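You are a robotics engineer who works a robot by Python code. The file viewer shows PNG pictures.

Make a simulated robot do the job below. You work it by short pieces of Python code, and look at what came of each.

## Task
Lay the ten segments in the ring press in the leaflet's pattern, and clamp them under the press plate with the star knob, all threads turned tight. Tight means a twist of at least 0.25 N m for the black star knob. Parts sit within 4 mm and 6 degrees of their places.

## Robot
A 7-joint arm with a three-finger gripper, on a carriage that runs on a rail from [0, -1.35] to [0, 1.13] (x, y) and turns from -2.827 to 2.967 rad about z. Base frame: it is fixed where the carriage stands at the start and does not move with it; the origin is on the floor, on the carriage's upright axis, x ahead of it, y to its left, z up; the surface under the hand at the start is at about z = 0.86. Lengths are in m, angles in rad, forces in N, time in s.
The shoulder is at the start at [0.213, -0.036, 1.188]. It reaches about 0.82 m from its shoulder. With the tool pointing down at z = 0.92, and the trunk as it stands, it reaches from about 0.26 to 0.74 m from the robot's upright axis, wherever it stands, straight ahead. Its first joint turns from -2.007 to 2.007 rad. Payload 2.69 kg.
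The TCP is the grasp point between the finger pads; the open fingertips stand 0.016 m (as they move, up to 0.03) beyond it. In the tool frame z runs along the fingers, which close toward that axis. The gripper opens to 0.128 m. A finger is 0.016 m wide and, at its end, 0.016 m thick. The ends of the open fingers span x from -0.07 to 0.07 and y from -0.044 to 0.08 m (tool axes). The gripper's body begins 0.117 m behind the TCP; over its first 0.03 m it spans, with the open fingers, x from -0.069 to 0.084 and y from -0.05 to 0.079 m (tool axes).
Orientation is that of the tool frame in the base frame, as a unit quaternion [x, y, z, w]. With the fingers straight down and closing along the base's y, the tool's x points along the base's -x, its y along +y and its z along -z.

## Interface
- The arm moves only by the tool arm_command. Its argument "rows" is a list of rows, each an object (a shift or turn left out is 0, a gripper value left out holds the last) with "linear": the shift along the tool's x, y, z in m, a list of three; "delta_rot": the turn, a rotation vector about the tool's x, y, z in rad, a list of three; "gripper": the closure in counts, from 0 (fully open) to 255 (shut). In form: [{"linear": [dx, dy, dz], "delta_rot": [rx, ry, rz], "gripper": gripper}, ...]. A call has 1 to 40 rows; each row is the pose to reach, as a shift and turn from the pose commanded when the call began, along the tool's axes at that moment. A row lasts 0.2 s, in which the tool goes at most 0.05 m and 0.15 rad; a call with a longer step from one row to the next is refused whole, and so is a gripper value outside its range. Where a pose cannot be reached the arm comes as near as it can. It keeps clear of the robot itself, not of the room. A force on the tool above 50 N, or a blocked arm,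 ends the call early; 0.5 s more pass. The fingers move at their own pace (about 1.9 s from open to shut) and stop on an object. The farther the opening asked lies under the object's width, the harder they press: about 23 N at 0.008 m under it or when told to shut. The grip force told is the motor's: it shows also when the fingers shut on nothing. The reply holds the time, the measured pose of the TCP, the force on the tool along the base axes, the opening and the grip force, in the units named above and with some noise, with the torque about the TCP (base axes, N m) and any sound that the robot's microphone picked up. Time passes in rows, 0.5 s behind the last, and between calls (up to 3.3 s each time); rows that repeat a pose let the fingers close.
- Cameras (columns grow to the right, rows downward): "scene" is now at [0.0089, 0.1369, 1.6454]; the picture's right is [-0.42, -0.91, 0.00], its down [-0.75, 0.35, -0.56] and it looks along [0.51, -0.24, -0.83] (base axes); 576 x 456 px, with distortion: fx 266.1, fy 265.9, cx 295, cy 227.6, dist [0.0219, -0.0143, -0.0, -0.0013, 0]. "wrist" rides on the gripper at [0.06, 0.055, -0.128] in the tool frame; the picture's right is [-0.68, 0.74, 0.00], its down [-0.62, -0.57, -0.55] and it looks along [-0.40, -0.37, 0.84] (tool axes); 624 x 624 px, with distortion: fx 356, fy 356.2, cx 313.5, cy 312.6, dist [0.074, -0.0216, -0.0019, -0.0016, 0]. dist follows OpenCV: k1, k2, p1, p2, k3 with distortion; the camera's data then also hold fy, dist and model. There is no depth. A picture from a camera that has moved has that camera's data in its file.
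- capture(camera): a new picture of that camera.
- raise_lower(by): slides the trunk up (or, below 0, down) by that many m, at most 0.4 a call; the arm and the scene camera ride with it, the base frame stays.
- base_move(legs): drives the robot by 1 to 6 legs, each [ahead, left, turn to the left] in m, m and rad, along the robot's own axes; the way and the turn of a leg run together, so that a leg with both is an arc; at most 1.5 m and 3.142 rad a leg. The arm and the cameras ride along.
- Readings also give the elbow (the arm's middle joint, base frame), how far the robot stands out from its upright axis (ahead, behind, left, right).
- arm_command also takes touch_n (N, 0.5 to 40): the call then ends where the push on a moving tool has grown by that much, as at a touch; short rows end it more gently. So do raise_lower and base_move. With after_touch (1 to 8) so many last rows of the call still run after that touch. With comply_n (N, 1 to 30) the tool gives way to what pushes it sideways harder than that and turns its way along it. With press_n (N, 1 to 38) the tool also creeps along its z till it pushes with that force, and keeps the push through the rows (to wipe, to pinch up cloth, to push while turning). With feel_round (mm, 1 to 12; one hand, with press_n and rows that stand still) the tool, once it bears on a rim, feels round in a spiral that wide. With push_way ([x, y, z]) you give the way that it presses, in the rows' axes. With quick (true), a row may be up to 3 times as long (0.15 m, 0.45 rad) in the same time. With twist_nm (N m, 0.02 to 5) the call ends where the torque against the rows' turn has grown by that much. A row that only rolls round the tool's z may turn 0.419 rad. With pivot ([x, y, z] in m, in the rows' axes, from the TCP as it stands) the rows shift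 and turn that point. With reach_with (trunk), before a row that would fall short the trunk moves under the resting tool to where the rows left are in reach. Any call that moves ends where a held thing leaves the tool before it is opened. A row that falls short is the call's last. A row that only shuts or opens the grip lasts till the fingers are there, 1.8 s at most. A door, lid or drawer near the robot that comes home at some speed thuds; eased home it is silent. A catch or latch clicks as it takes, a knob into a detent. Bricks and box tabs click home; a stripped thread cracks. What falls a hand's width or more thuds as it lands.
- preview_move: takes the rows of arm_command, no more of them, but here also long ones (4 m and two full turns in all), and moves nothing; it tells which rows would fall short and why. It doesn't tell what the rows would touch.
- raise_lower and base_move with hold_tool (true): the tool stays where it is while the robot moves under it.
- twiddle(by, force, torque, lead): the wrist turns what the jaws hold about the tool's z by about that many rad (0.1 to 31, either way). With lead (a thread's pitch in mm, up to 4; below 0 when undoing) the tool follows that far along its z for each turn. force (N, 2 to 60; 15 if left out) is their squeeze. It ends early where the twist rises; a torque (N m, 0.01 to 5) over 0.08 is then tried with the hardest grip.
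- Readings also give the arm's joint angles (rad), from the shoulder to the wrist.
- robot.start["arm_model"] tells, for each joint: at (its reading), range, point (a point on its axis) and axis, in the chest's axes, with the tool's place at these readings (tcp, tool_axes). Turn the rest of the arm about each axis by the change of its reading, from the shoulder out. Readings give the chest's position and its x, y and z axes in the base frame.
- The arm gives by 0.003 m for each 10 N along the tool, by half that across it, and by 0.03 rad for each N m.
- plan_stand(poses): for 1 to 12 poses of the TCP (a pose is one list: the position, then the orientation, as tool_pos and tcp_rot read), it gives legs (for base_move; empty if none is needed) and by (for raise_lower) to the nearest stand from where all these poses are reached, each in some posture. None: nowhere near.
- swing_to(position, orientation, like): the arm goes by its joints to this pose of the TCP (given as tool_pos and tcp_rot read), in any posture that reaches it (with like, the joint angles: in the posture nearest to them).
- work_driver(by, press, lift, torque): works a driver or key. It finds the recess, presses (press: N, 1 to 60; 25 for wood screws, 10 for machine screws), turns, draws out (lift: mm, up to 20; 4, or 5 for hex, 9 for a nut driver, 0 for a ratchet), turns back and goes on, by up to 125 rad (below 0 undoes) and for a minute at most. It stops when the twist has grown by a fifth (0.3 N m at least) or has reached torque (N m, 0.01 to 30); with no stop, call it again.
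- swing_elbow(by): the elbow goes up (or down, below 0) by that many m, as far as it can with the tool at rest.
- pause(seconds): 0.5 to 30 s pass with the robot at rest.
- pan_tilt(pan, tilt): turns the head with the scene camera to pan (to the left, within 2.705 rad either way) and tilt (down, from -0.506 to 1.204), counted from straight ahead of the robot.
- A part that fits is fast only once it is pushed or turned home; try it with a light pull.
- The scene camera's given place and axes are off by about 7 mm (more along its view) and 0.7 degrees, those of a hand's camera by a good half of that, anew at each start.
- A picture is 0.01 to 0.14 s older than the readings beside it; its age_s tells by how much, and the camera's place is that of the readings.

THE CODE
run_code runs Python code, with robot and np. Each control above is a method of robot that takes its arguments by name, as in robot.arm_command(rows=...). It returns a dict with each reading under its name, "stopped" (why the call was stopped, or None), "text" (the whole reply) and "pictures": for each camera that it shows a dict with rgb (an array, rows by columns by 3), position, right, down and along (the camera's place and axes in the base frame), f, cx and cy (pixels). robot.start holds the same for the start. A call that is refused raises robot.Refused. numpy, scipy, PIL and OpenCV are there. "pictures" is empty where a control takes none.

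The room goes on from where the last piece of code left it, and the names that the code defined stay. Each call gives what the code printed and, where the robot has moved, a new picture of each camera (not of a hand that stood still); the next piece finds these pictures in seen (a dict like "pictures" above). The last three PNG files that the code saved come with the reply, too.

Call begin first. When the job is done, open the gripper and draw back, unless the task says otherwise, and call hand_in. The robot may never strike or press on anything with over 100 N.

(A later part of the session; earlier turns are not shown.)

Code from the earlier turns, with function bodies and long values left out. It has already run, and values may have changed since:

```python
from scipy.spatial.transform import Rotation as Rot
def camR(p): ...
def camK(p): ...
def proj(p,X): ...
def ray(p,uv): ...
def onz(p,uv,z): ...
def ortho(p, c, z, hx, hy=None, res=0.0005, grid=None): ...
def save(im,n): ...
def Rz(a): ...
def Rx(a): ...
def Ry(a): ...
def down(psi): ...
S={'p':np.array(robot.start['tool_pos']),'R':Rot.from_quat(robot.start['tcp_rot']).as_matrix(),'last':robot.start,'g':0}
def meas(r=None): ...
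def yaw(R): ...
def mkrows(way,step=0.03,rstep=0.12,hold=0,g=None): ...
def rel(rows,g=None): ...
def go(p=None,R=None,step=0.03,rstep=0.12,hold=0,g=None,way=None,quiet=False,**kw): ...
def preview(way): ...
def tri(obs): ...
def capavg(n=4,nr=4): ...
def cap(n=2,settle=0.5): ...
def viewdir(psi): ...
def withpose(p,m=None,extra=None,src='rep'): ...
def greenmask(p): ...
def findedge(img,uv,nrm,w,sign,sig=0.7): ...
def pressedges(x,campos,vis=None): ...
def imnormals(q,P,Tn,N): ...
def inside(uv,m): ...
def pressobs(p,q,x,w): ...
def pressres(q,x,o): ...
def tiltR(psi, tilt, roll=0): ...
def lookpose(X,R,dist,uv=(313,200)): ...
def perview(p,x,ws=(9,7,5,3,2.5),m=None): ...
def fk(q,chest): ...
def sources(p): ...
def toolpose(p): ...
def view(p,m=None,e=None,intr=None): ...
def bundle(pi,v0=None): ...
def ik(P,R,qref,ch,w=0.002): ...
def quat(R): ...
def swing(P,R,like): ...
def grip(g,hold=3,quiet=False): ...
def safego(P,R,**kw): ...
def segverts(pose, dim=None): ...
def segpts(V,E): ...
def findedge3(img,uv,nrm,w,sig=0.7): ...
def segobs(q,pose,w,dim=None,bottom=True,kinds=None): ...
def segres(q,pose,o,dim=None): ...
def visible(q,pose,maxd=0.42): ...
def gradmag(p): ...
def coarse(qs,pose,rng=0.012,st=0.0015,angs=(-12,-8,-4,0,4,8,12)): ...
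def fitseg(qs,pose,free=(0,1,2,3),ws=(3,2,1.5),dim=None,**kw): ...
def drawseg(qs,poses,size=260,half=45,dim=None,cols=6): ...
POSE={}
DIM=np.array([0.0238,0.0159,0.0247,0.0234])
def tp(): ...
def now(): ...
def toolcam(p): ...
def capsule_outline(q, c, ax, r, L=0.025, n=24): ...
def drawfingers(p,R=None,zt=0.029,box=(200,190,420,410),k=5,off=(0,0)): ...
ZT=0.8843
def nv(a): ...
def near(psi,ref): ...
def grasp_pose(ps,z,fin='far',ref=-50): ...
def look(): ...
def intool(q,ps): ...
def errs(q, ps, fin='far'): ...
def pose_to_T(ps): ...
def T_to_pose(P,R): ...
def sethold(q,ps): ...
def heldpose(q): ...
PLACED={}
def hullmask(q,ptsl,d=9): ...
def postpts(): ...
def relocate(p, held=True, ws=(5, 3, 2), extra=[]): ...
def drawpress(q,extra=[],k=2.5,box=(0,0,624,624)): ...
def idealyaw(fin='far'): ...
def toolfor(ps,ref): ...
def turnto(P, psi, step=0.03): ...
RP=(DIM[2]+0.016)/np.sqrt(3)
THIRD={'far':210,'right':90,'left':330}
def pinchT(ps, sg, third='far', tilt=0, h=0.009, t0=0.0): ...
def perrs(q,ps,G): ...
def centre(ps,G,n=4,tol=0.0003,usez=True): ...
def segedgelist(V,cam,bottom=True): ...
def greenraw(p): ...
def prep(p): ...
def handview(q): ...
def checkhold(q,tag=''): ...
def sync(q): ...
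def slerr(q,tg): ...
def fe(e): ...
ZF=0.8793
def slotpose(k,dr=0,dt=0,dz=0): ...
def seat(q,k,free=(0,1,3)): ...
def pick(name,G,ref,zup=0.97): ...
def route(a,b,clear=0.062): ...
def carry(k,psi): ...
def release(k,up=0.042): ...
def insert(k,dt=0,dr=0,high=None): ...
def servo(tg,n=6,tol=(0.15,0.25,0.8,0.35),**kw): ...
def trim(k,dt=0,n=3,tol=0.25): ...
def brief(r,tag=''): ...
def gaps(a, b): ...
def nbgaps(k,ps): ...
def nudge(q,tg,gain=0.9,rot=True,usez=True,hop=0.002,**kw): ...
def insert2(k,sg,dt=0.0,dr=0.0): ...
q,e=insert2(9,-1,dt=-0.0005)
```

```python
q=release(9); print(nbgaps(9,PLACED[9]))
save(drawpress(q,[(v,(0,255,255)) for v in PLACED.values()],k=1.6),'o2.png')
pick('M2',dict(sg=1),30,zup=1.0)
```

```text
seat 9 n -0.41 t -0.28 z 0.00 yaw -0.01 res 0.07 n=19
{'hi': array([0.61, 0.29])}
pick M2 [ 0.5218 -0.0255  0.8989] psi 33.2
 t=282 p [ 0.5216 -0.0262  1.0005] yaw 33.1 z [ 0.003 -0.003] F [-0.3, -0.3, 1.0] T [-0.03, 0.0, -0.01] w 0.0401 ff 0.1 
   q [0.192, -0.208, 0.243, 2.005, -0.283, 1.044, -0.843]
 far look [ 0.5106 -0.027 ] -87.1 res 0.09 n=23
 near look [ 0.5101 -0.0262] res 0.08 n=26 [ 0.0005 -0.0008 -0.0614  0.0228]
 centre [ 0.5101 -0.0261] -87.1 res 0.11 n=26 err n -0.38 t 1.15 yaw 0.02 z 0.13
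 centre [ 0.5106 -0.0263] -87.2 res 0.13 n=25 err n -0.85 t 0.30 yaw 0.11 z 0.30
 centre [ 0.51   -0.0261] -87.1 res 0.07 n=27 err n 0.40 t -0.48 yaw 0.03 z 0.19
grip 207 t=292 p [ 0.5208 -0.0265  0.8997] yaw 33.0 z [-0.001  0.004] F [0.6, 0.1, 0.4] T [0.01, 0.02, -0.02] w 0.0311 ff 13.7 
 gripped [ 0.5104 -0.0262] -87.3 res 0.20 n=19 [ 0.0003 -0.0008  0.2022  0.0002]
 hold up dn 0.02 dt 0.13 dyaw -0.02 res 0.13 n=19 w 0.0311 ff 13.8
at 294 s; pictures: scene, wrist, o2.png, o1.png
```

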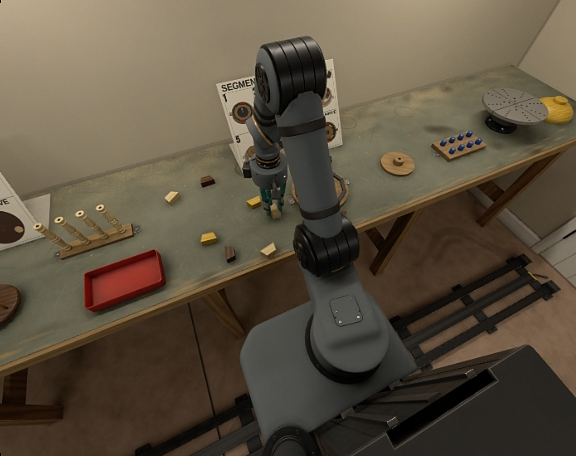

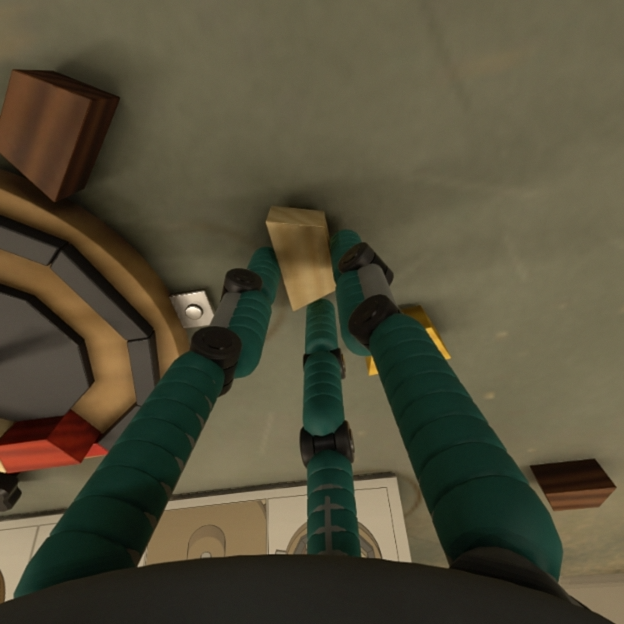

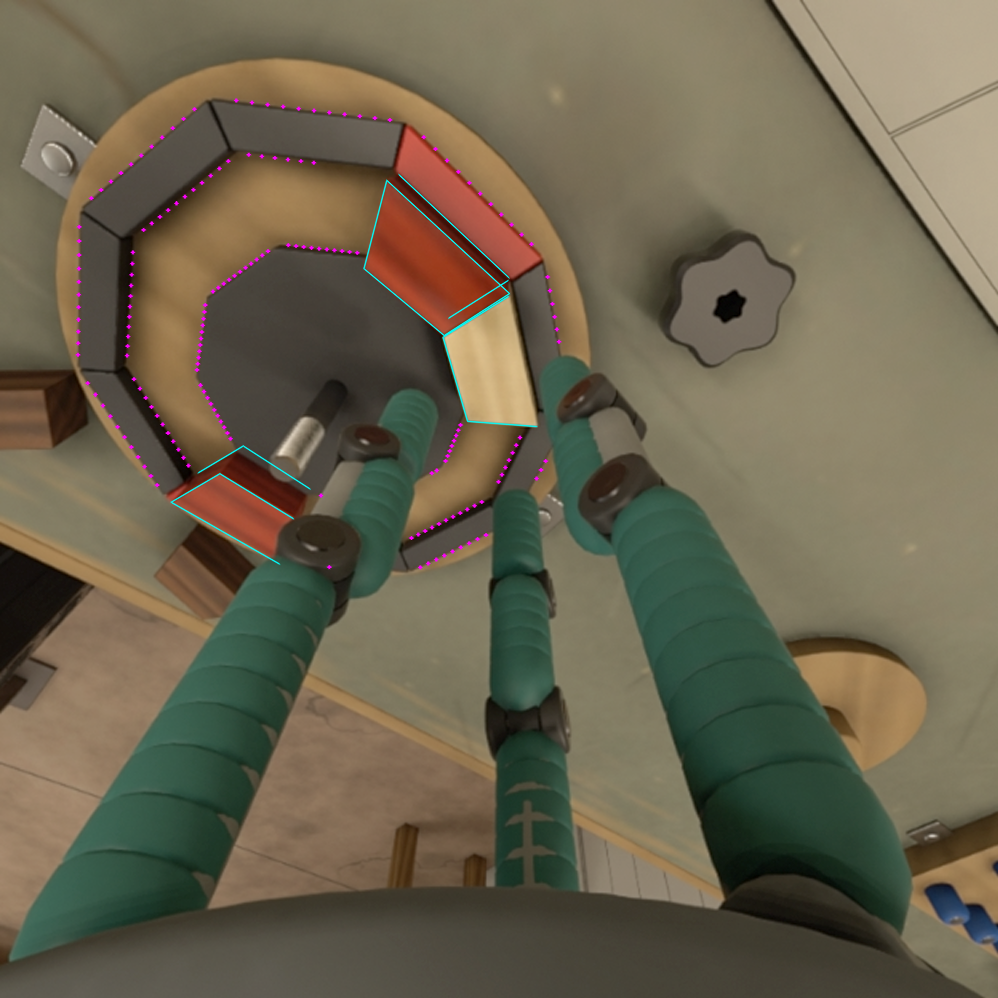

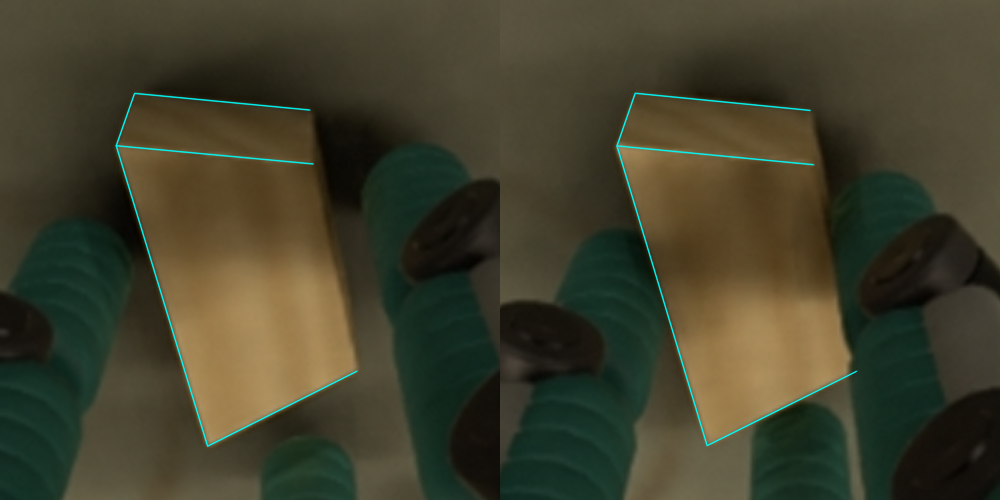

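```python
carry(6,-24)
q,e=insert2(6,1,dt=0.0)
```

```text
carry to 6 [ 0.496  -0.2559  0.9175] psi -23.7
 t=297 p [ 0.4683 -0.1658  0.956 ] yaw 3.3 z [ 0.002 -0.004] F [-0.9, 1.1, 0.3] T [-0.01, 0.03, 0.03] w 0.0311 ff 13.4 
   q [0.401, -0.028, 0.269, 2.201, -0.206, 0.778, -0.632]
 t=298 p [ 0.4554 -0.2015  0.9558] yaw -4.4 z [0.    0.002] F [-0.2, -0.5, 0.8] T [0.02, 0.01, 0.0] w 0.0311 ff 13.9 
   q [0.461, 0.017, 0.278, 2.183, -0.206, 0.792, -0.609]
 t=299 p [ 0.4592 -0.2382  0.9554] yaw -11.9 z [ 0.004 -0.004] F [-0.8, -0.7, 0.5] T [0.02, 0.02, -0.01] w 0.0311 ff 13.5 
   q [0.499, 0.059, 0.335, 2.089, -0.218, 0.827, -0.565]
 t=300 p [ 0.4801 -0.2722  0.9557] yaw -19.5 z [ 0.002 -0.   ] F [-0.5, 0.3, 0.0] T [-0.02, -0.01, 0.0] w 0.0311 ff 13.9 
   q [0.517, 0.084, 0.435, 1.916, -0.241, 0.916, -0.501]
 t=301 p [ 0.4966 -0.2555  0.9544] yaw -23.7 z [ 0.001 -0.004] F [0.0, 0.1, -0.4] T [0.03, -0.07, -0.02] w 0.0311 ff 14.1 
   q [0.469, 0.087, 0.447, 1.894, -0.25, 0.929, -0.387]
 hold carried dn -0.08 dt -0.04 dyaw 0.35 res 0.13 n=19 w 0.0311 ff 13.3
  n 0.60 t -0.23 z 37.39 yaw -0.07 tilt 0.17 -0.05
  servo n 0.56 t -2.01 z 9.39 yaw -0.04 tilt 0.17 -0.05 res 0.36 n=135 [ 0.4  0.5 -0.7 -0.4 -0.3 -1.2]
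  servo n -0.26 t -0.55 z 0.88 yaw -0.02 tilt 0.22 -0.06 res 0.39 n=134 [ 0.1  0.4 -0.6 -0.2 -0.2 -1.2]
  servo n -0.79 t 0.45 z -0.16 yaw -0.03 tilt 0.19 -0.07 res 0.40 n=131 [-0.3  0.   0.3 -0.2 -0.4 -2.3]
  servo n 0.56 t -0.12 z -0.43 yaw -0.04 tilt 0.21 -0.03 res 0.40 n=130 [ 0.3  0.8 -0.5 -0.3 -0.2 -1.4]
  servo n 0.68 t 2.34 z 0.17 yaw -0.15 tilt 0.20 -0.04 res 0.53 n=117 [-0.2  0.1 -0.2 -0.4 -0.6 -4. ]
  servo n -0.47 t -0.47 z 0.16 yaw -0.15 tilt 0.18 -0.02 res 0.50 n=124 [ 0.4  0.2 -0.3 -0.4 -0.4 -4.5]
  servo n -0.13 t -0.33 z 0.18 yaw -0.14 tilt 0.19 -0.02 res 0.48 n=120 [ 0.3  0.1 -0.2 -0.4 -0.4 -4.4]
 gaps {'lo': array([0.64, 0.12])}
!! t=314 p [ 0.4961 -0.2558  0.9177] yaw -23.7 z [ 0.004 -0.003] F [-0.1, -0.4, 0.2] T [-0.03, -0.03, 0.02] w 0.0311 ff 13.4 STOP: stopped in row 13: the force on the tool changed by as much as was asked; t
 down n -0.15 t -0.26 z -0.56 yaw -0.09 tilt 0.22 -0.08 [-0.07, -0.11, 0.1] {'lo': array([0.7 , 0.16])}
 hold  dn 0.01 dt 0.07 dyaw 0.26 res 0.07 n=18 w 0.0311 ff 13.0
at 314 s; pictures: scene, wrist, o2.png
```

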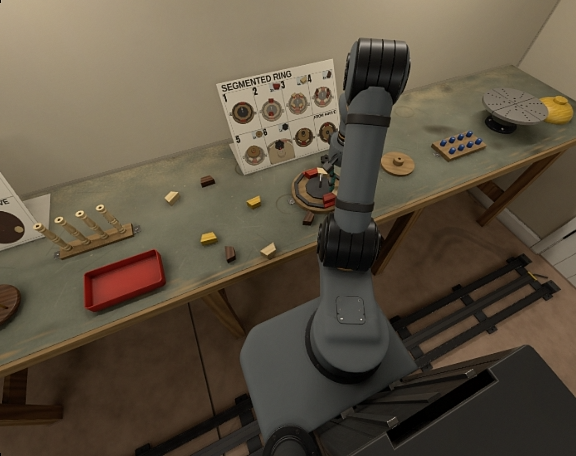

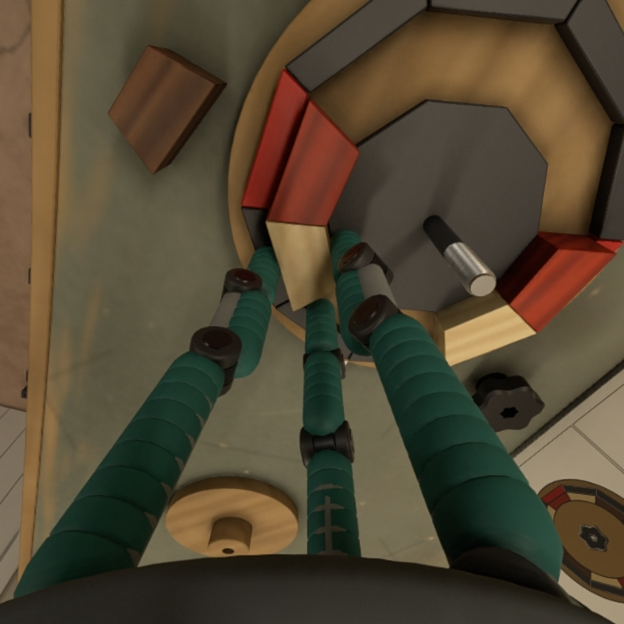

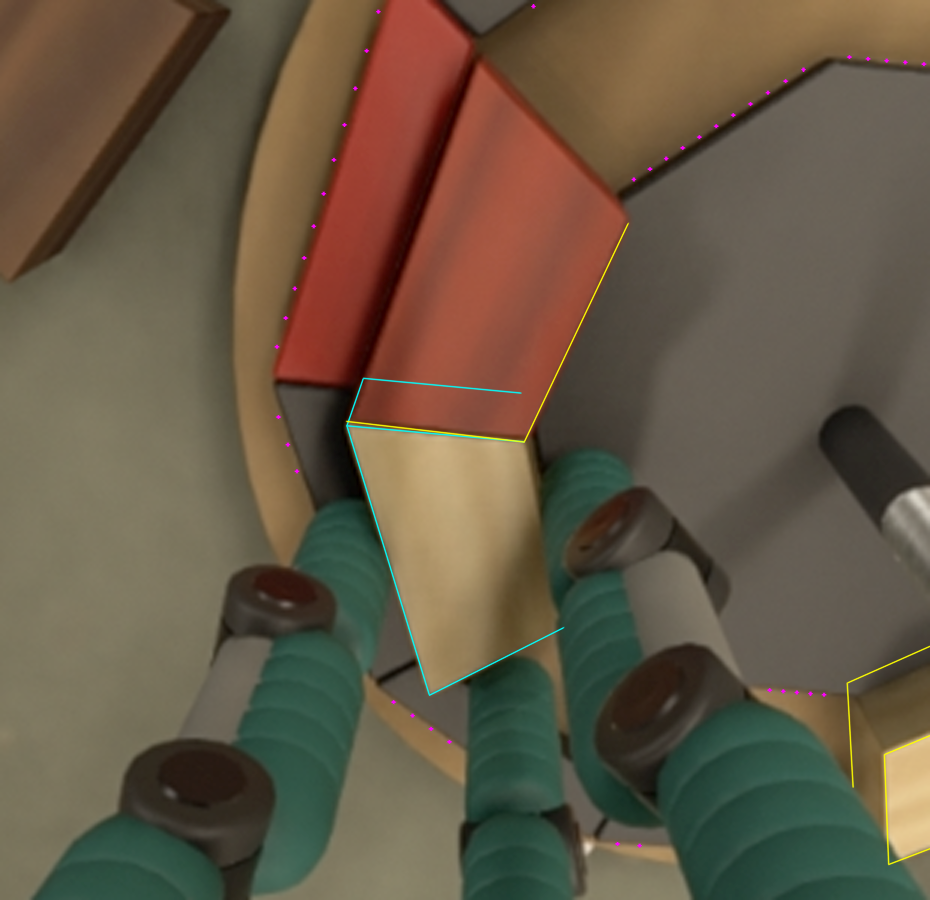

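```python
q=release(6); print(nbgaps(6,PLACED[6]))
save(drawpress(q,[(v,(0,255,255)) for v in PLACED.values()],k=1.6),'o2.png')
pick('M3',dict(sg=-1),-46,zup=1.0)
```

```text
seat 6 n -0.00 t -0.33 z 0.00 yaw 0.24 res 0.04 n=19
{'lo': array([0.88, 0.19])}
pick M3 [0.3845 0.0315 0.8989] psi -46.5
 t=322 p [0.3844 0.0319 1.0003] yaw -46.6 z [-0.003 -0.003] F [0.6, 0.1, -0.5] T [0.0, 0.03, 0.02] w 0.0405 ff 0.1 
   q [-0.18, 0.155, -0.195, 2.534, -0.253, 0.939, 0.593]
 far look [0.3816 0.0429] 14.6 res 0.05 n=22
 near look [0.3817 0.0435] res 0.02 n=19 [-0.0002 -0.0005  0.2505  0.0227]
 centre [0.3825 0.0433] 14.2 res 0.05 n=24 err n -0.25 t 0.33 yaw 0.48 z -0.58
grip 207 t=330 p [0.3857 0.0312 0.8988] yaw -45.8 z [-0.001  0.003] F [0.1, -0.3, -0.4] T [-0.05, 0.04, 0.02] w 0.0311 ff 13.9 
 gripped [0.383 0.043] 14.3 res 0.06 n=19 [-0.0003  0.0007 -0.1413 -0.0006]
 hold up dn 0.02 dt -0.01 dyaw 0.14 res 0.07 n=19 w 0.0311 ff 14.0
at 332 s; pictures: scene, wrist, o2.png, o1.png
```

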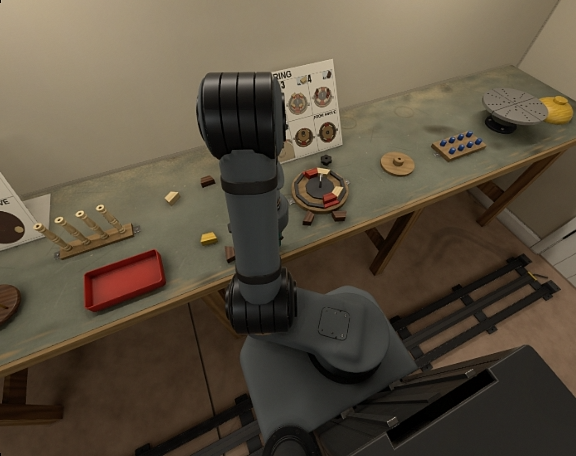

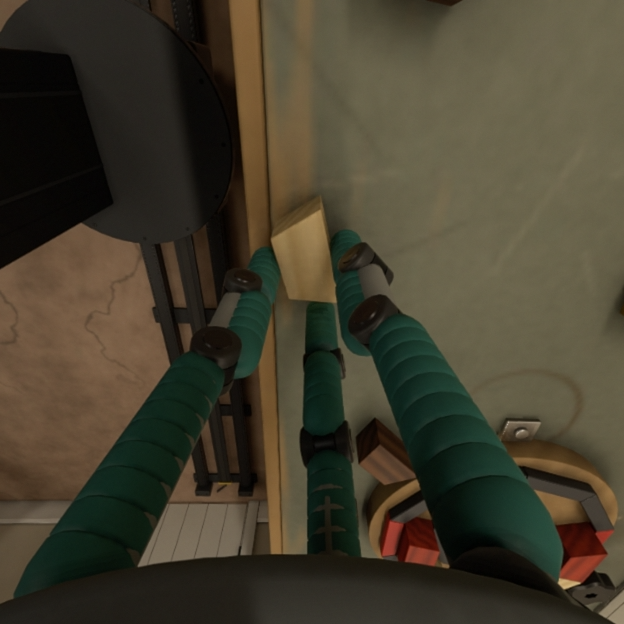

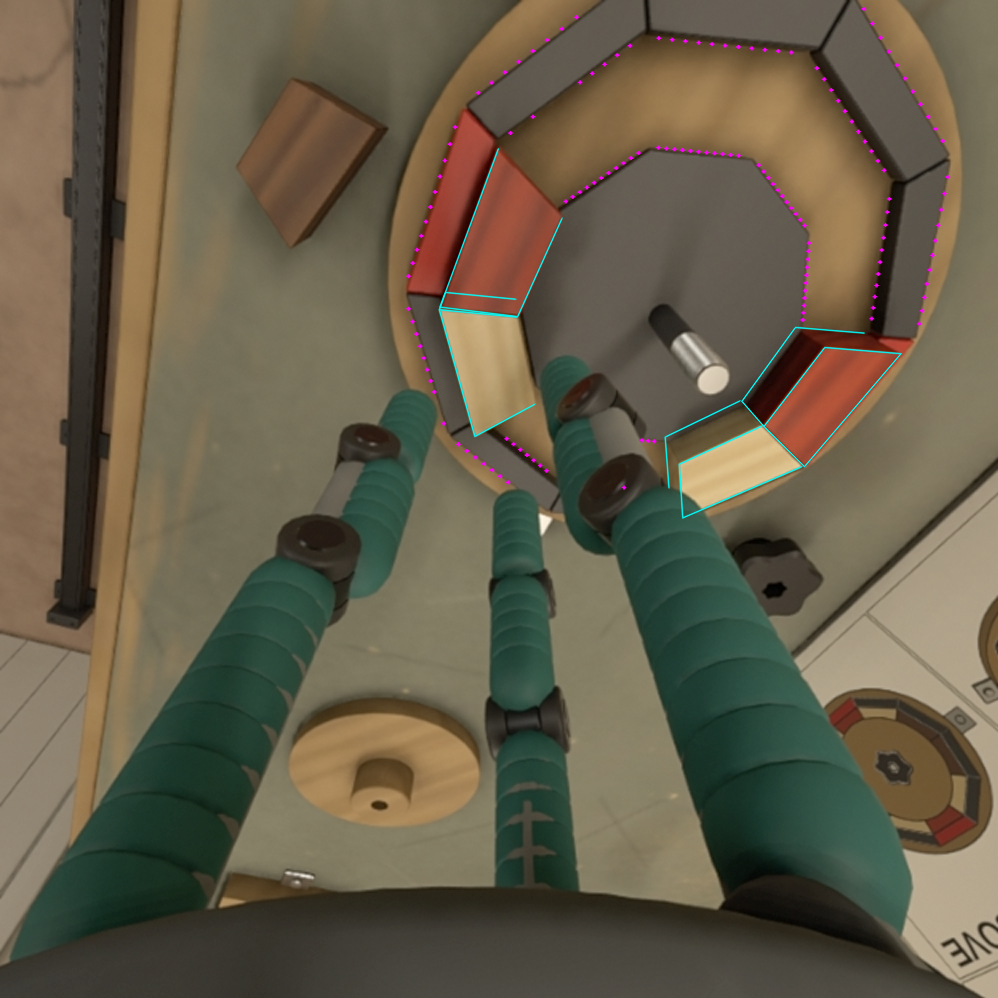

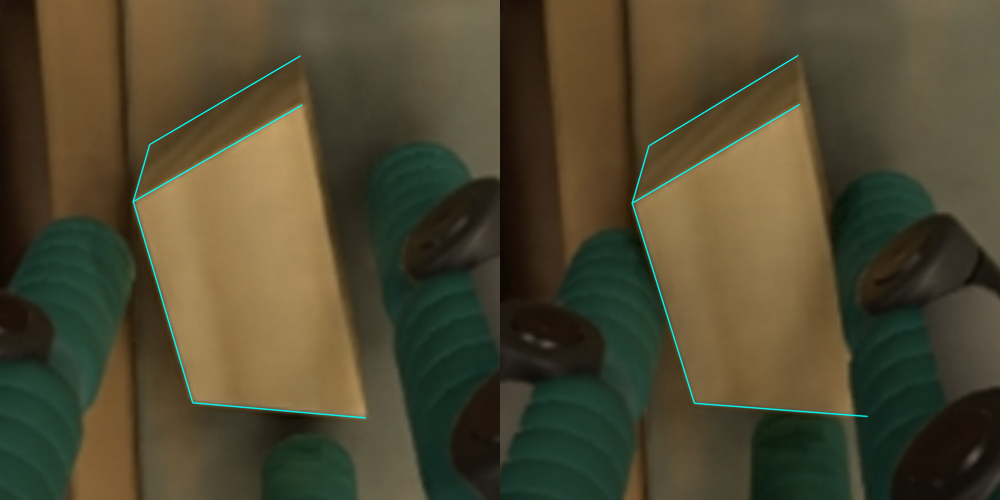

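```python
safego([0.45,0.03,0.908],S['R'],step=0.015)
carry(4,84)
q,e=insert2(4,-1,dt=-0.0001)
```

```text
t=333 p [0.4506 0.0308 0.9081] yaw -45.8 z [-0.001  0.003] F [0.0, -0.3, -0.8] T [0.01, -0.01, 0.02] w 0.0311 ff 14.1 
carry to 4 [ 0.4965 -0.1646  0.9166] psi 84.0
 t=339 p [ 0.4979 -0.1652  0.9542] yaw 84.3 z [0.001 0.001] F [-0.2, -0.3, 0.8] T [0.01, -0.01, -0.01] w 0.0311 ff 13.7 
   q [-0.169, 0.766, 0.431, 1.925, -0.237, 0.915, -2.313]
 hold carried dn -0.09 dt -0.07 dyaw 0.01 res 0.18 n=19 w 0.0311 ff 13.5
  n -1.35 t -0.90 z 38.48 yaw 0.29 tilt -0.33 0.14
  servo n -1.31 t 1.04 z 10.51 yaw 0.25 tilt -0.33 0.14 res 0.13 n=100 [-0.4  0.   0.8  0.   0.   1.3]
  servo n 0.50 t 0.61 z 0.41 yaw 0.28 tilt -0.35 0.14 res 0.16 n=96 [-0.1 -0.2 -0.2 -0.   0.1  1. ]
  servo n -0.33 t 0.32 z 0.58 yaw -0.25 tilt -0.25 0.14 res 0.17 n=96 [-0.3 -0.1  0.5  0.1  0.   0.8]
  servo n -0.08 t -1.92 z -0.21 yaw -0.19 tilt -0.29 0.12 res 0.25 n=97 [-0.3 -0.1 -0.   0.2  0.3  1.5]
  servo n -0.15 t -1.03 z -0.22 yaw -0.28 tilt -0.28 0.09 res 0.23 n=99 [ 0.1  0.5  0.1  0.1  0.3 -0.2]
  servo n -0.23 t -0.07 z -0.19 yaw -0.27 tilt -0.27 0.06 res 0.21 n=99 [ 0.3 -0.6  0.6  0.2  0.1  0.1]
 gaps {'hi': array([0.74, 0.73])}
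!! t=352 p [ 0.4965 -0.1651  0.9174] yaw 83.7 z [ 0.003 -0.   ] F [0.2, 0.0, 1.3] T [0.01, -0.01, 0.03] w 0.0311 ff 13.6 STOP: stopped in row 13: the force on the tool changed by as much as was asked; t
 down n -0.30 t 0.17 z 0.21 yaw -0.24 tilt -0.27 0.15 [-0.14, 0.2, 0.82] {'hi': array([0.41, 0.4 ])}
 hold  dn -0.07 dt -0.10 dyaw 0.24 res 0.14 n=17 w 0.0311 ff 13.2
at 352 s; pictures: scene, wrist, o2.png
```

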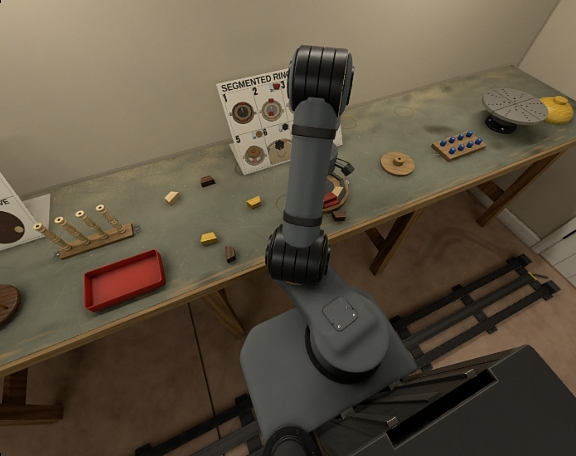

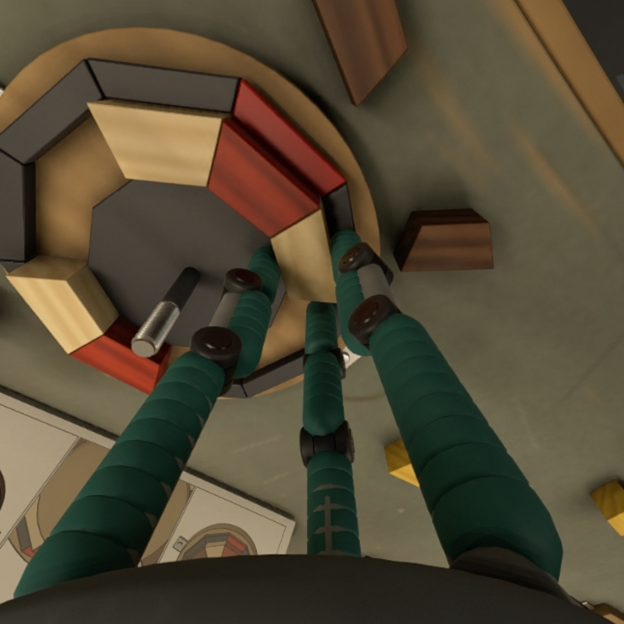

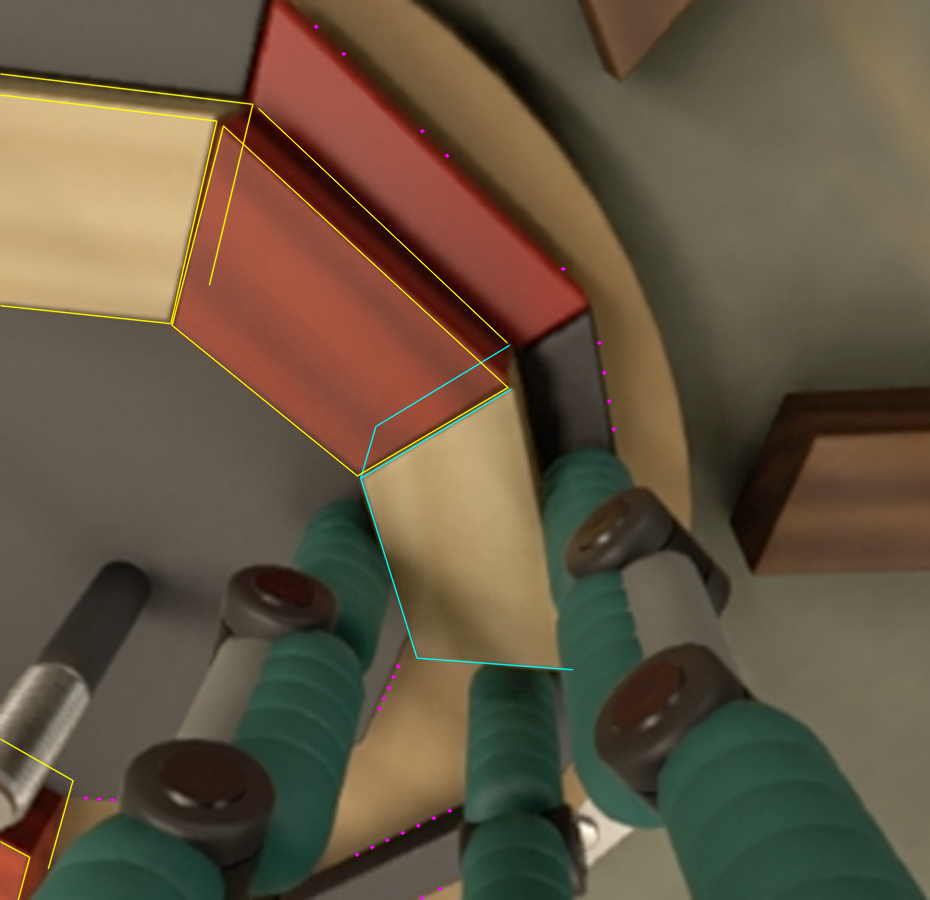

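```python
q=release(4); print(nbgaps(4,PLACED[4]))
save(drawpress(q,[(v,(0,255,255)) for v in PLACED.values()],k=1.6),'o2.png')
go([*S['p'][:2],1.0],quiet=True)
turnto([0.55,0.0,1.0],0)
for name,sg in(('M4',1),('D4',1),('D4',-1)):
    P,R,psi=pinchT(POSE[name],sg); print(name,P,psi)
    r=robot.plan_stand(poses=[list(P)+quat(R),list(P+[0,0,0.05])+quat(R)]); print(r['text'])
```

```text
seat 4 n -0.36 t 0.26 z 0.00 yaw 0.20 res 0.04 n=19
{'hi': array([0.24, 0.43])}
 t=360 p [ 0.5506 -0.0005  0.9997] yaw -0.2 z [-0.002 -0.004] F [-0.5, -0.5, 0.7] T [0.0, 0.0, 0.03] w 0.0399 ff 0.1 
   q [-0.546, 0.766, 0.428, 1.714, -0.328, 1.178, -0.536]
M4 [0.7178 0.2583 0.9001] -18.920842092513624
legs: [[0.0001, 0.2248, 0.0], [0.0, 0.0, -0.262]]
by: 0.1
D4 [0.7402 0.1282 0.899 ] 302.3174827999707
legs: None
by: None
D4 [0.7392 0.1516 0.899 ] 122.31748279997072
legs: None
by: None
at 360 s; pictures: scene, wrist, o2.png
```

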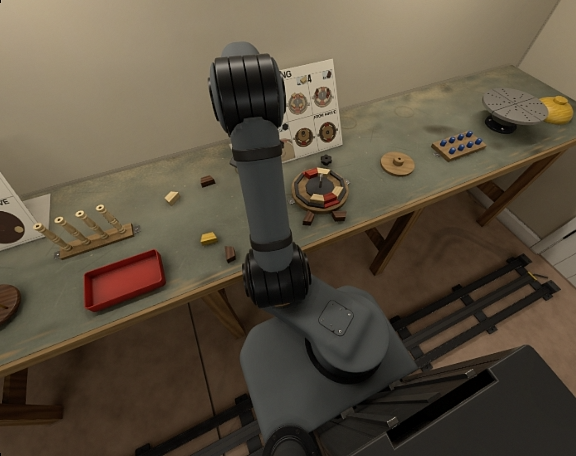

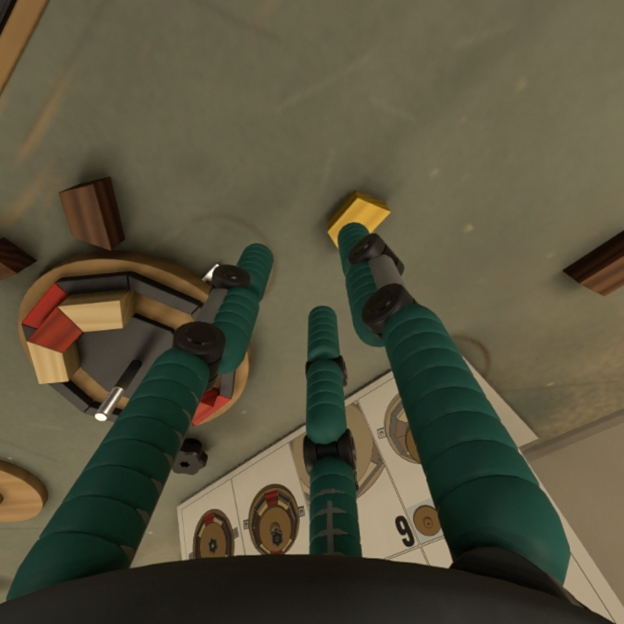

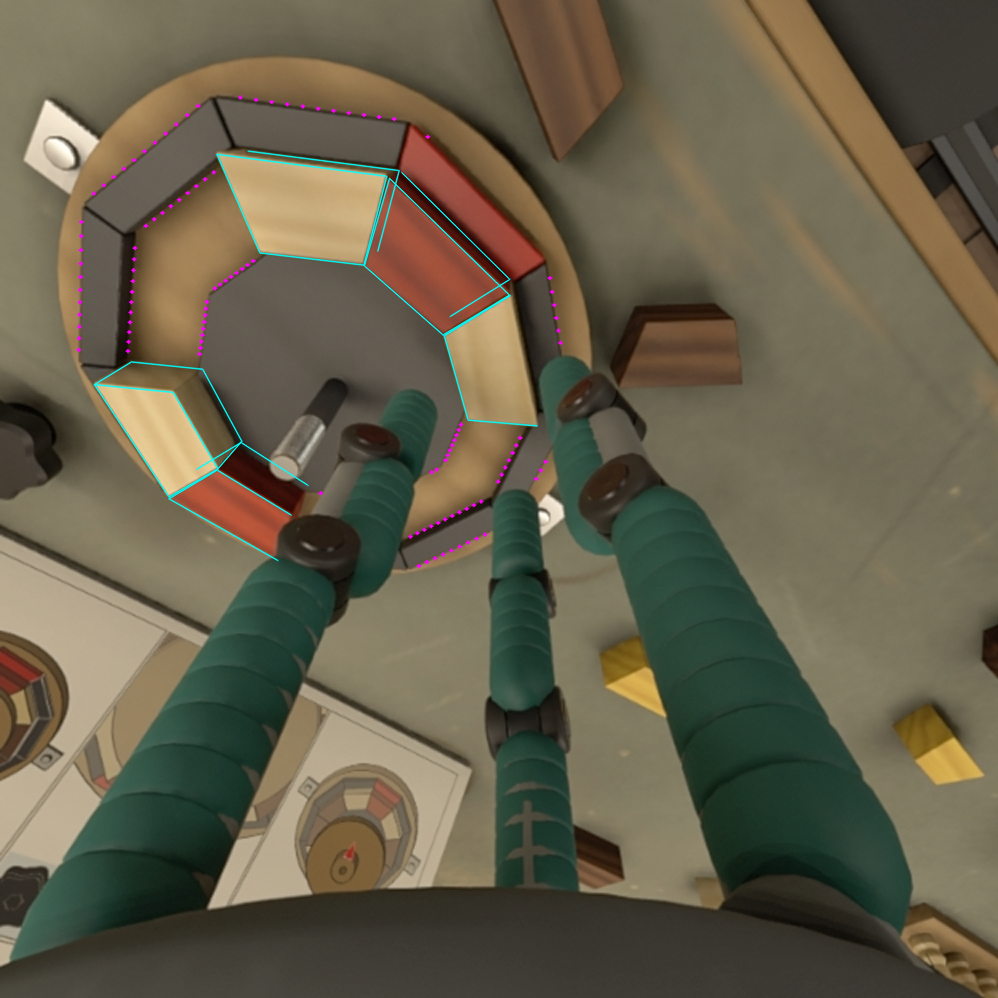

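```python
def resync():
    q=look(); sync(q); return q
r=robot.raise_lower(by=0.08); S['last']=r; brief(r)
r=robot.base_move(legs=[[0,0.22,0]]); S['last']=r; print(r['text'])
p=cap(); s=sources(p)
for a,b in s: print(a,yaw(b),b[:2,2])
```

```text
t=362 p [0.5506 0.0012 1.0785] yaw -0.1 z [-0.002 -0.004] F [-0.3, 0.3, -0.1] T [-0.03, 0.01, -0.02] w 0.0399 ff 0.0 
t: 363.7
tool_pos: [0.5504, 0.2211, 1.0797]
tcp_rot: [0.001, 1.0, -0.002, -0.001]
wrist_force: [0.7, 0.8, 0.2]
torque: [-0.04, 0.01, 0.01]
grip_width: 0.0399
finger_force: 0.1
joint angles: [-0.571, 0.799, 0.436, 1.695, -0.332, 1.189, -0.55]
elbow: [0.3416, 0.2716, 1.454]
trunk travel left (down, up): [-0.825, 0.165]
robot x, y, heading: [0.0014, 0.2215, 0.002]
stands out: [0.621, 0.219, 1.12, 1.78]
chest position: [-0.0007, 0.2202, 1.2089]
chest axes: [[1.0, 0.0001, 0.0], [-0.0001, 1.0, -0.0008], [0.0, 0.0008, 1.0]]
head pan, tilt: [-0.433, 0.974]
[0.5504 0.2207 1.0798] -0.11459152082900123 [-0.002 -0.004]
[0.5515 0.2198 1.0798] -0.20242893907389872 [-0.0027 -0.0043]
[0.5502 0.2205 1.0801] -0.05282665311895616 [-0.0032 -0.0044]
at 364 s; pictures: scene, wrist
```

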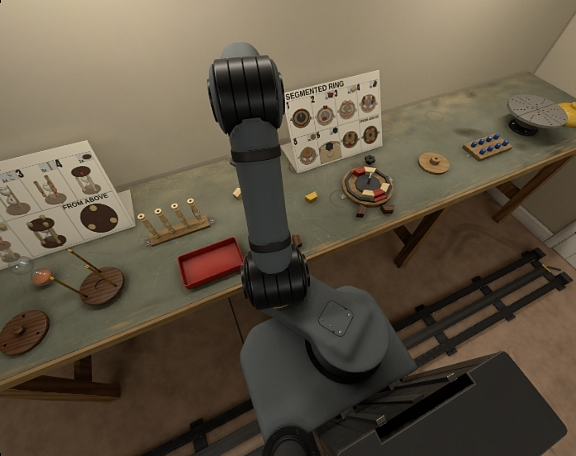

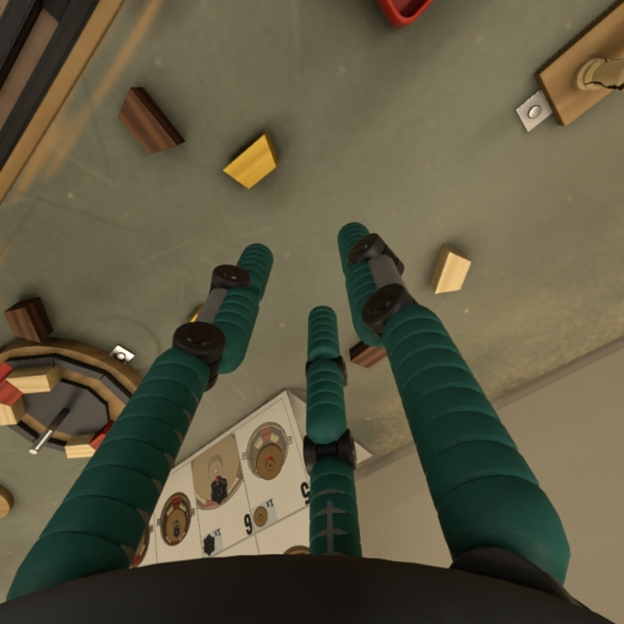

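```python
q=resync(); S['psi']=0
safego([0.64,0.24,0.98],down(-19)); print(S['last']['joint angles'])
q=resync()
for k in('M4','D4','Y2','D3'):
    ps=POSE[k].copy(); ps[2]=ZT
    if visible(q,ps):
        ps=coarse([q],ps,rng=0.0045,angs=(-3,0,3)); ps,ob,s=fitseg([q],ps,free=(0,1,3)); print(k,ps,(ps-POSE[k])[:2]*1e3,np.median(abs(s.fun))); 
        if k in('M4','D4'): POSE[k]=ps
pick('M4',dict(sg=1),-19,zup=0.96); print(S['last']['joint angles'])
```

```text
t=366 p [0.6403 0.2404 0.9773] yaw -19.1 z [-0.008  0.003] F [-0.7, 0.4, 0.2] T [0.02, 0.03, 0.01] w 0.0399 ff 0.1 
[-0.529, 0.663, 0.86, 1.342, -0.298, 1.107, -0.101]
M4 [ 0.7114  0.2687  0.8843 -2.4308] [1.3198 1.5474] 0.14800624843660667
Y2 [0.5011 0.1951 0.8843 3.0197] [ 0.9313 -0.1365] 0.07881169718690344
pick M4 [0.719  0.2598 0.8989] psi -19.3
 t=368 p [0.7184 0.2589 0.9774] yaw -19.5 z [-0.005 -0.005] F [-0.7, -0.2, -0.2] T [0.01, 0.01, 0.01] w 0.0399 ff 0.1 
   q [-0.269, 0.271, 1.138, 0.744, -0.442, 1.501, -0.099]
 far look [0.7106 0.2695] -139.3 res 0.07 n=22
 near look [0.7102 0.2691] res 0.05 n=24 [0.0002 0.0005 0.0887 0.023 ]
 centre [0.7107 0.2691] -139.5 res 0.05 n=23 err n 0.26 t 0.13 yaw 0.07 z -0.14
grip 207 t=376 p [0.7184 0.259  0.8989] yaw -19.5 z [0.001 0.006] F [-0.4, -1.0, -0.4] T [-0.02, -0.01, -0.02] w 0.0313 ff 13.5 
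 gripped [0.711  0.2689] -139.2 res 0.04 n=19 [ 0.0003 -0.0002 -0.1418 -0.0001]
 hold up dn -0.00 dt -0.01 dyaw -0.03 res 0.06 n=19 w 0.0313 ff 13.9
[-0.302, 0.319, 1.269, 0.778, -0.353, 1.286, -0.042]
at 378 s; pictures: scene, wrist, o1.png
```

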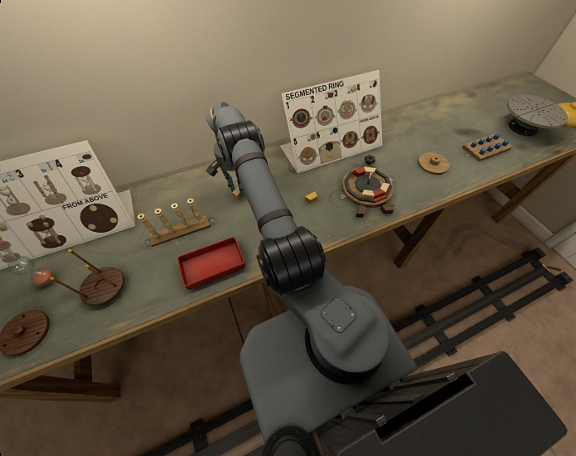

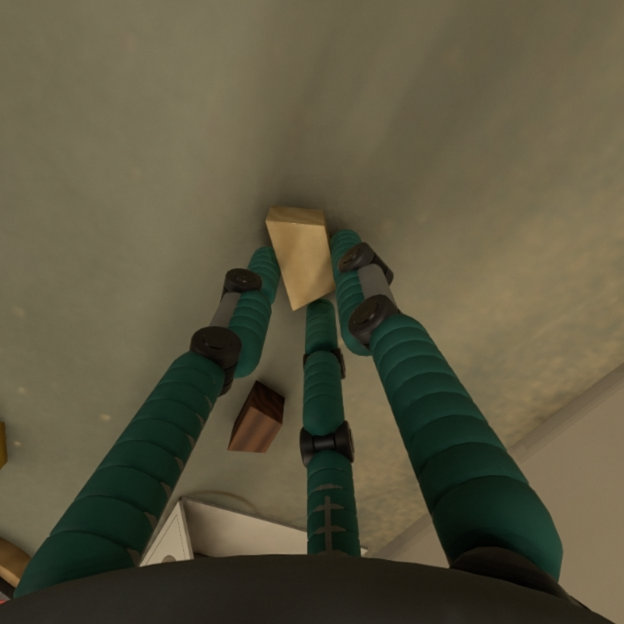

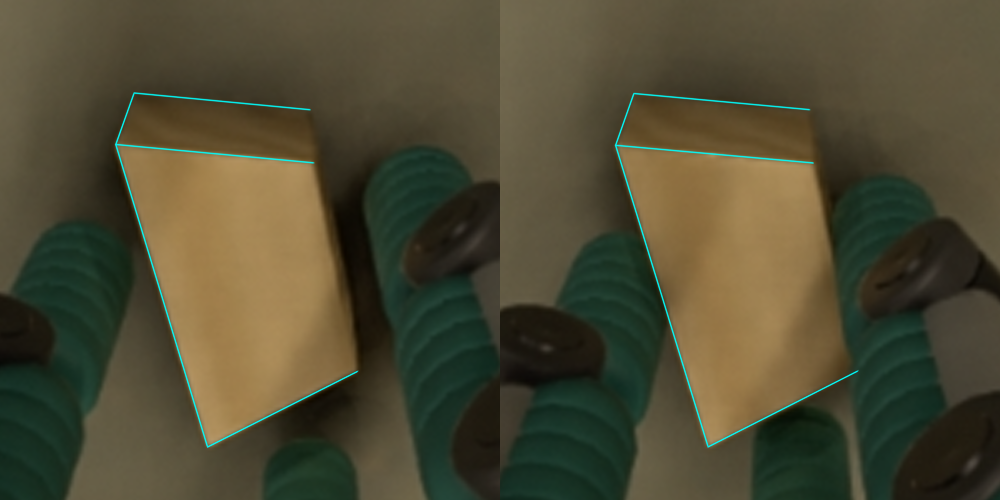

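```python
safego([0.62,0.24,0.908],S['R'],step=0.015,quiet=True); safego([0.60,0.22,0.99],S['R'],step=0.02,quiet=True)
r=robot.raise_lower(by=-0.04); S['last']=r; brief(r)
r=robot.base_move(legs=[[0,-0.10,0]]); S['last']=r; brief(r); print(r['joint angles'],r['chest position'])
q=resync(); checkhold(q)
turnto([0.60,0.10,0.945],-130)
carry(1,-204)
q,e=insert2(1,1,dt=-0.0004)
```

```text
t=382 p [0.6007 0.2203 0.9516] yaw -19.5 z [0.003 0.004] F [-0.6, 0.7, 1.1] T [-0.01, -0.02, 0.02] w 0.0313 ff 13.4 
 t=384 p [0.6006 0.1211 0.9498] yaw -19.5 z [0.003 0.004] F [0.6, -1.0, 0.1] T [-0.03, -0.03, -0.01] w 0.0313 ff 13.7 
[-0.632, 0.857, 0.756, 1.518, -0.264, 1.012, -0.164] [-0.0004, 0.1209, 1.1687]
 hold  dn -0.06 dt 0.00 dyaw -0.05 res 0.11 n=19 w 0.0313 ff 14.0
 t=388 p [0.6006 0.0993 0.9459] yaw -129.8 z [0.    0.004] F [0.3, 0.0, 0.2] T [0.01, -0.02, 0.01] w 0.0313 ff 14.2 
   q [-0.756, 1.051, 0.836, 1.372, -0.29, 1.094, 1.672]
carry to 1 [ 0.5844 -0.1636  0.9171] psi -204.0
 t=392 p [ 0.5834 -0.164   0.9559] yaw 156.0 z [ 0.002 -0.002] F [-1.0, 0.1, 0.1] T [0.0, 0.04, 0.0] w 0.0313 ff 13.5 
   q [-0.264, 0.983, 1.031, 0.918, -0.401, 1.407, 2.44]
 hold carried dn -0.06 dt -0.01 dyaw 0.04 res 0.08 n=19 w 0.0313 ff 13.1
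  n -0.54 t -0.94 z 38.98 yaw 0.06 tilt 0.03 -0.28
  servo n -0.55 t -2.25 z 10.98 yaw 0.10 tilt 0.03 -0.28 res 0.19 n=86 [ 0.3  0.1  0.   0.3  0.1 -0.4]
  servo n 1.21 t 0.03 z -0.59 yaw 0.13 tilt 0.04 -0.29 res 0.22 n=84 [ 0.5  0.2  0.4  0.3  0.1 -0.3]
  servo n -0.19 t 0.28 z -0.18 yaw 0.09 tilt 0.08 -0.29 res 0.18 n=83 [0.3 0.  0.4 0.2 0.1 0.2]
  servo n 0.55 t 1.66 z -0.12 yaw 0.06 tilt 0.06 -0.28 res 0.26 n=72 [ 0.1  0.6  0.6  0.3  0.1 -0.8]
  servo n -0.37 t 1.06 z -0.01 yaw 0.05 tilt 0.06 -0.30 res 0.22 n=70 [ 0.2 -0.2  0.2  0.3  0.  -1.3]
  servo n 0.39 t -0.18 z 0.50 yaw 0.05 tilt 0.07 -0.30 res 0.26 n=71 [ 0.2  0.   0.5  0.3  0.1 -1.1]
  servo n 0.08 t 0.20 z -0.23 yaw 0.06 tilt 0.06 -0.27 res 0.26 n=70 [ 0.8  0.1  0.3  0.4  0.  -0.3]
 gaps {'lo': array([1.25, 1.06])}
!! t=406 p [ 0.5838 -0.1646  0.9177] yaw 156.1 z [ 0.002 -0.002] F [0.5, -0.3, 0.2] T [-0.03, 0.0, -0.01] w 0.0313 ff 13.5 STOP: stopped in row 13: the force on the tool changed by as much as was asked; t
 down n -0.36 t -0.55 z 0.25 yaw 0.05 tilt 0.08 -0.35 [-0.13, -0.01, 0.02] {'lo': array([0.76, 0.58])}
 hold  dn 0.01 dt 0.09 dyaw -0.12 res 0.12 n=19 w 0.0313 ff 13.4
at 407 s; pictures: scene, wrist, o2.png
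```

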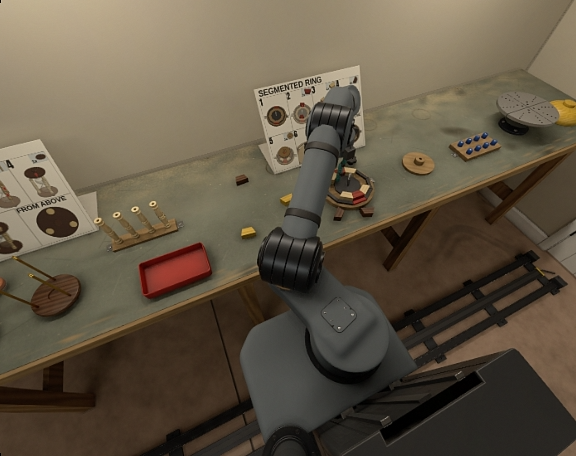

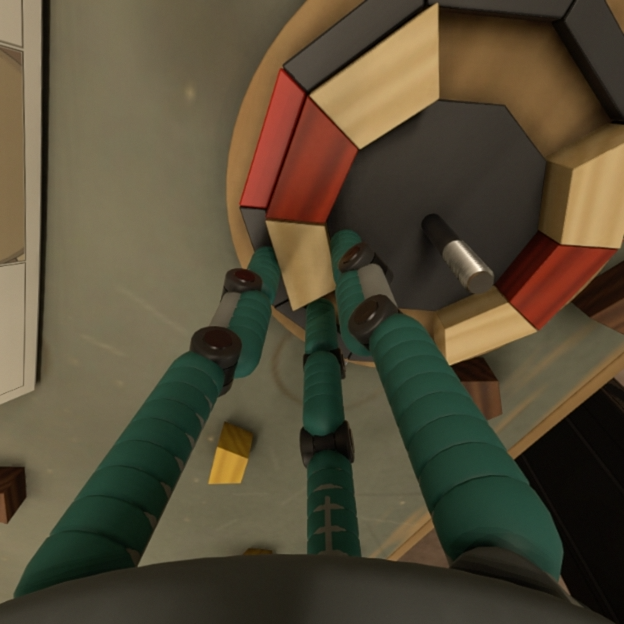

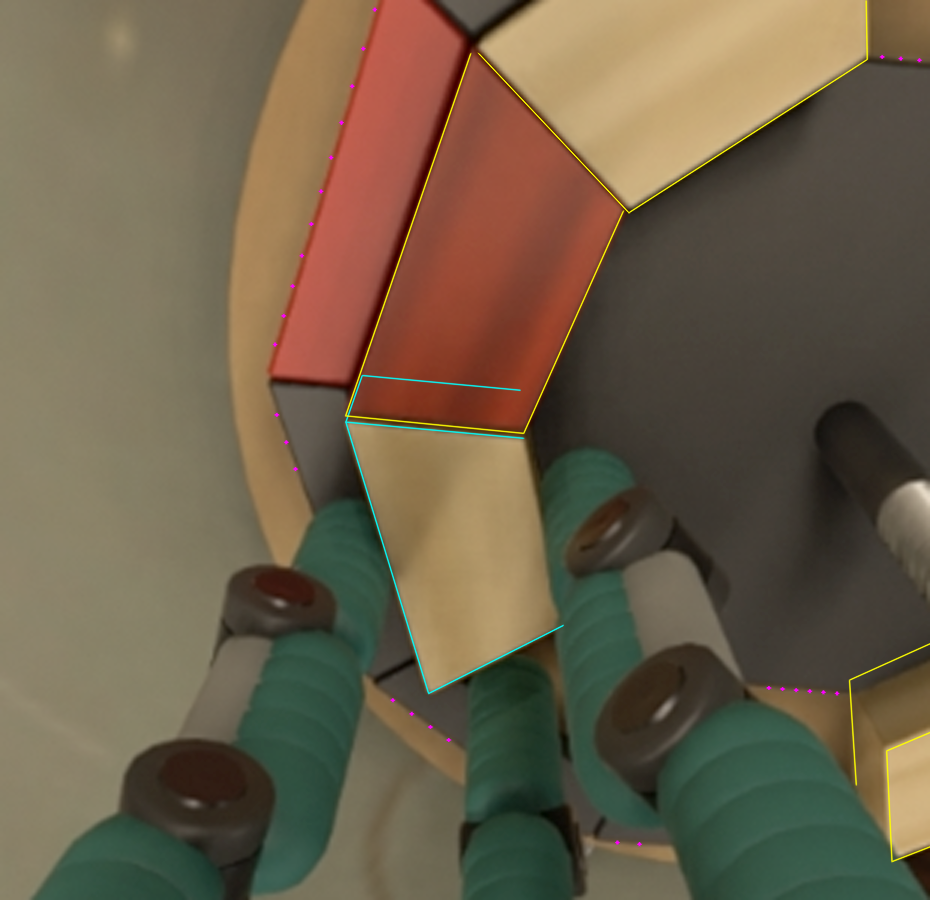

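```python
q=release(1); print(nbgaps(1,PLACED[1]))
save(drawpress(q,[(v,(0,255,255)) for v in PLACED.values()],k=1.6),'o2.png')
def pinchT(ps,sg,third='far',tilt=0,h=0.009,t0=0.0,lean=0):
    a=ps[3]; n=nv(a); t=nv(a+np.pi/2)
    psi=np.degrees(a)+sg*90-(180-THIRD[third])
    R=Rot.from_rotvec(t*np.radians(lean)).as_matrix()@Rot.from_rotvec(n*np.radians(tilt)*sg).as_matrix()@down(psi)
    f=np.radians(THIRD[third]); mid=np.array([-RP/2*np.cos(f),-RP/2*np.sin(f),0.021])
    c=np.array([ps[0],ps[1],ps[2]-DIM[3]+h+0.008])+t*t0
    return c-R@mid,R,psi
go([*S['p'][:2],1.0],quiet=True)
turnto([0.60,0.05,0.99],-120); turnto([0.66,0.13,0.97],-58)
q=resync()
ps=POSE['D4'].copy(); ps[2]=ZT; ps=coarse([q],ps,rng=0.0045,angs=(-3,0,3)); ps,ob,s=fitseg([q],ps,free=(0,1,3)); print(ps,np.median(abs(s.fun)),len(s.fun)); POSE['D4']=ps
G=dict(sg=1,lean=6,h=0.007); P,R,psi=pinchT(ps,**G); print(P,R[:,2],psi)
print(preview([(P-R[:,2]*0.05,R),(P,R)]))
print(ik(P,R,np.array(S['last']['joint angles']),S['last']['chest position']))
```

```text
seat 1 n -0.32 t -0.23 z 0.00 yaw -0.01 res 0.05 n=19
{'lo': array([1.14, 0.98])}
 t=414 p [0.601  0.0485 0.9919] yaw -120.2 z [-0.003  0.005] F [0.7, -0.1, -0.2] T [0.02, 0.03, -0.02] w 0.0398 ff 0.1 
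   q [-0.567, 0.934, 0.738, 1.374, -0.332, 1.215, 1.393]
 t=417 p [0.6581 0.1288 0.9722] yaw -58.2 z [-0.008  0.002] F [-0.3, -1.3, -0.4] T [-0.02, 0.0, 0.0] w 0.0398 ff 0.1 
   q [-0.476, 0.613, 0.88, 1.183, -0.356, 1.276, 0.524]
[0.7403 0.14   0.8843 3.1985] 0.17648941591067377 39
[0.7388 0.1281 0.8968] [ 0.1044  0.0059 -0.9945] 303.26067354853444
every row is in reach
(array([-0.3535,  0.4493,  1.1892,  0.8525, -0.3007,  1.1692,  0.5653]), np.float64(2.6217382738869945e-05))
at 417 s; pictures: scene, wrist, o2.png
```

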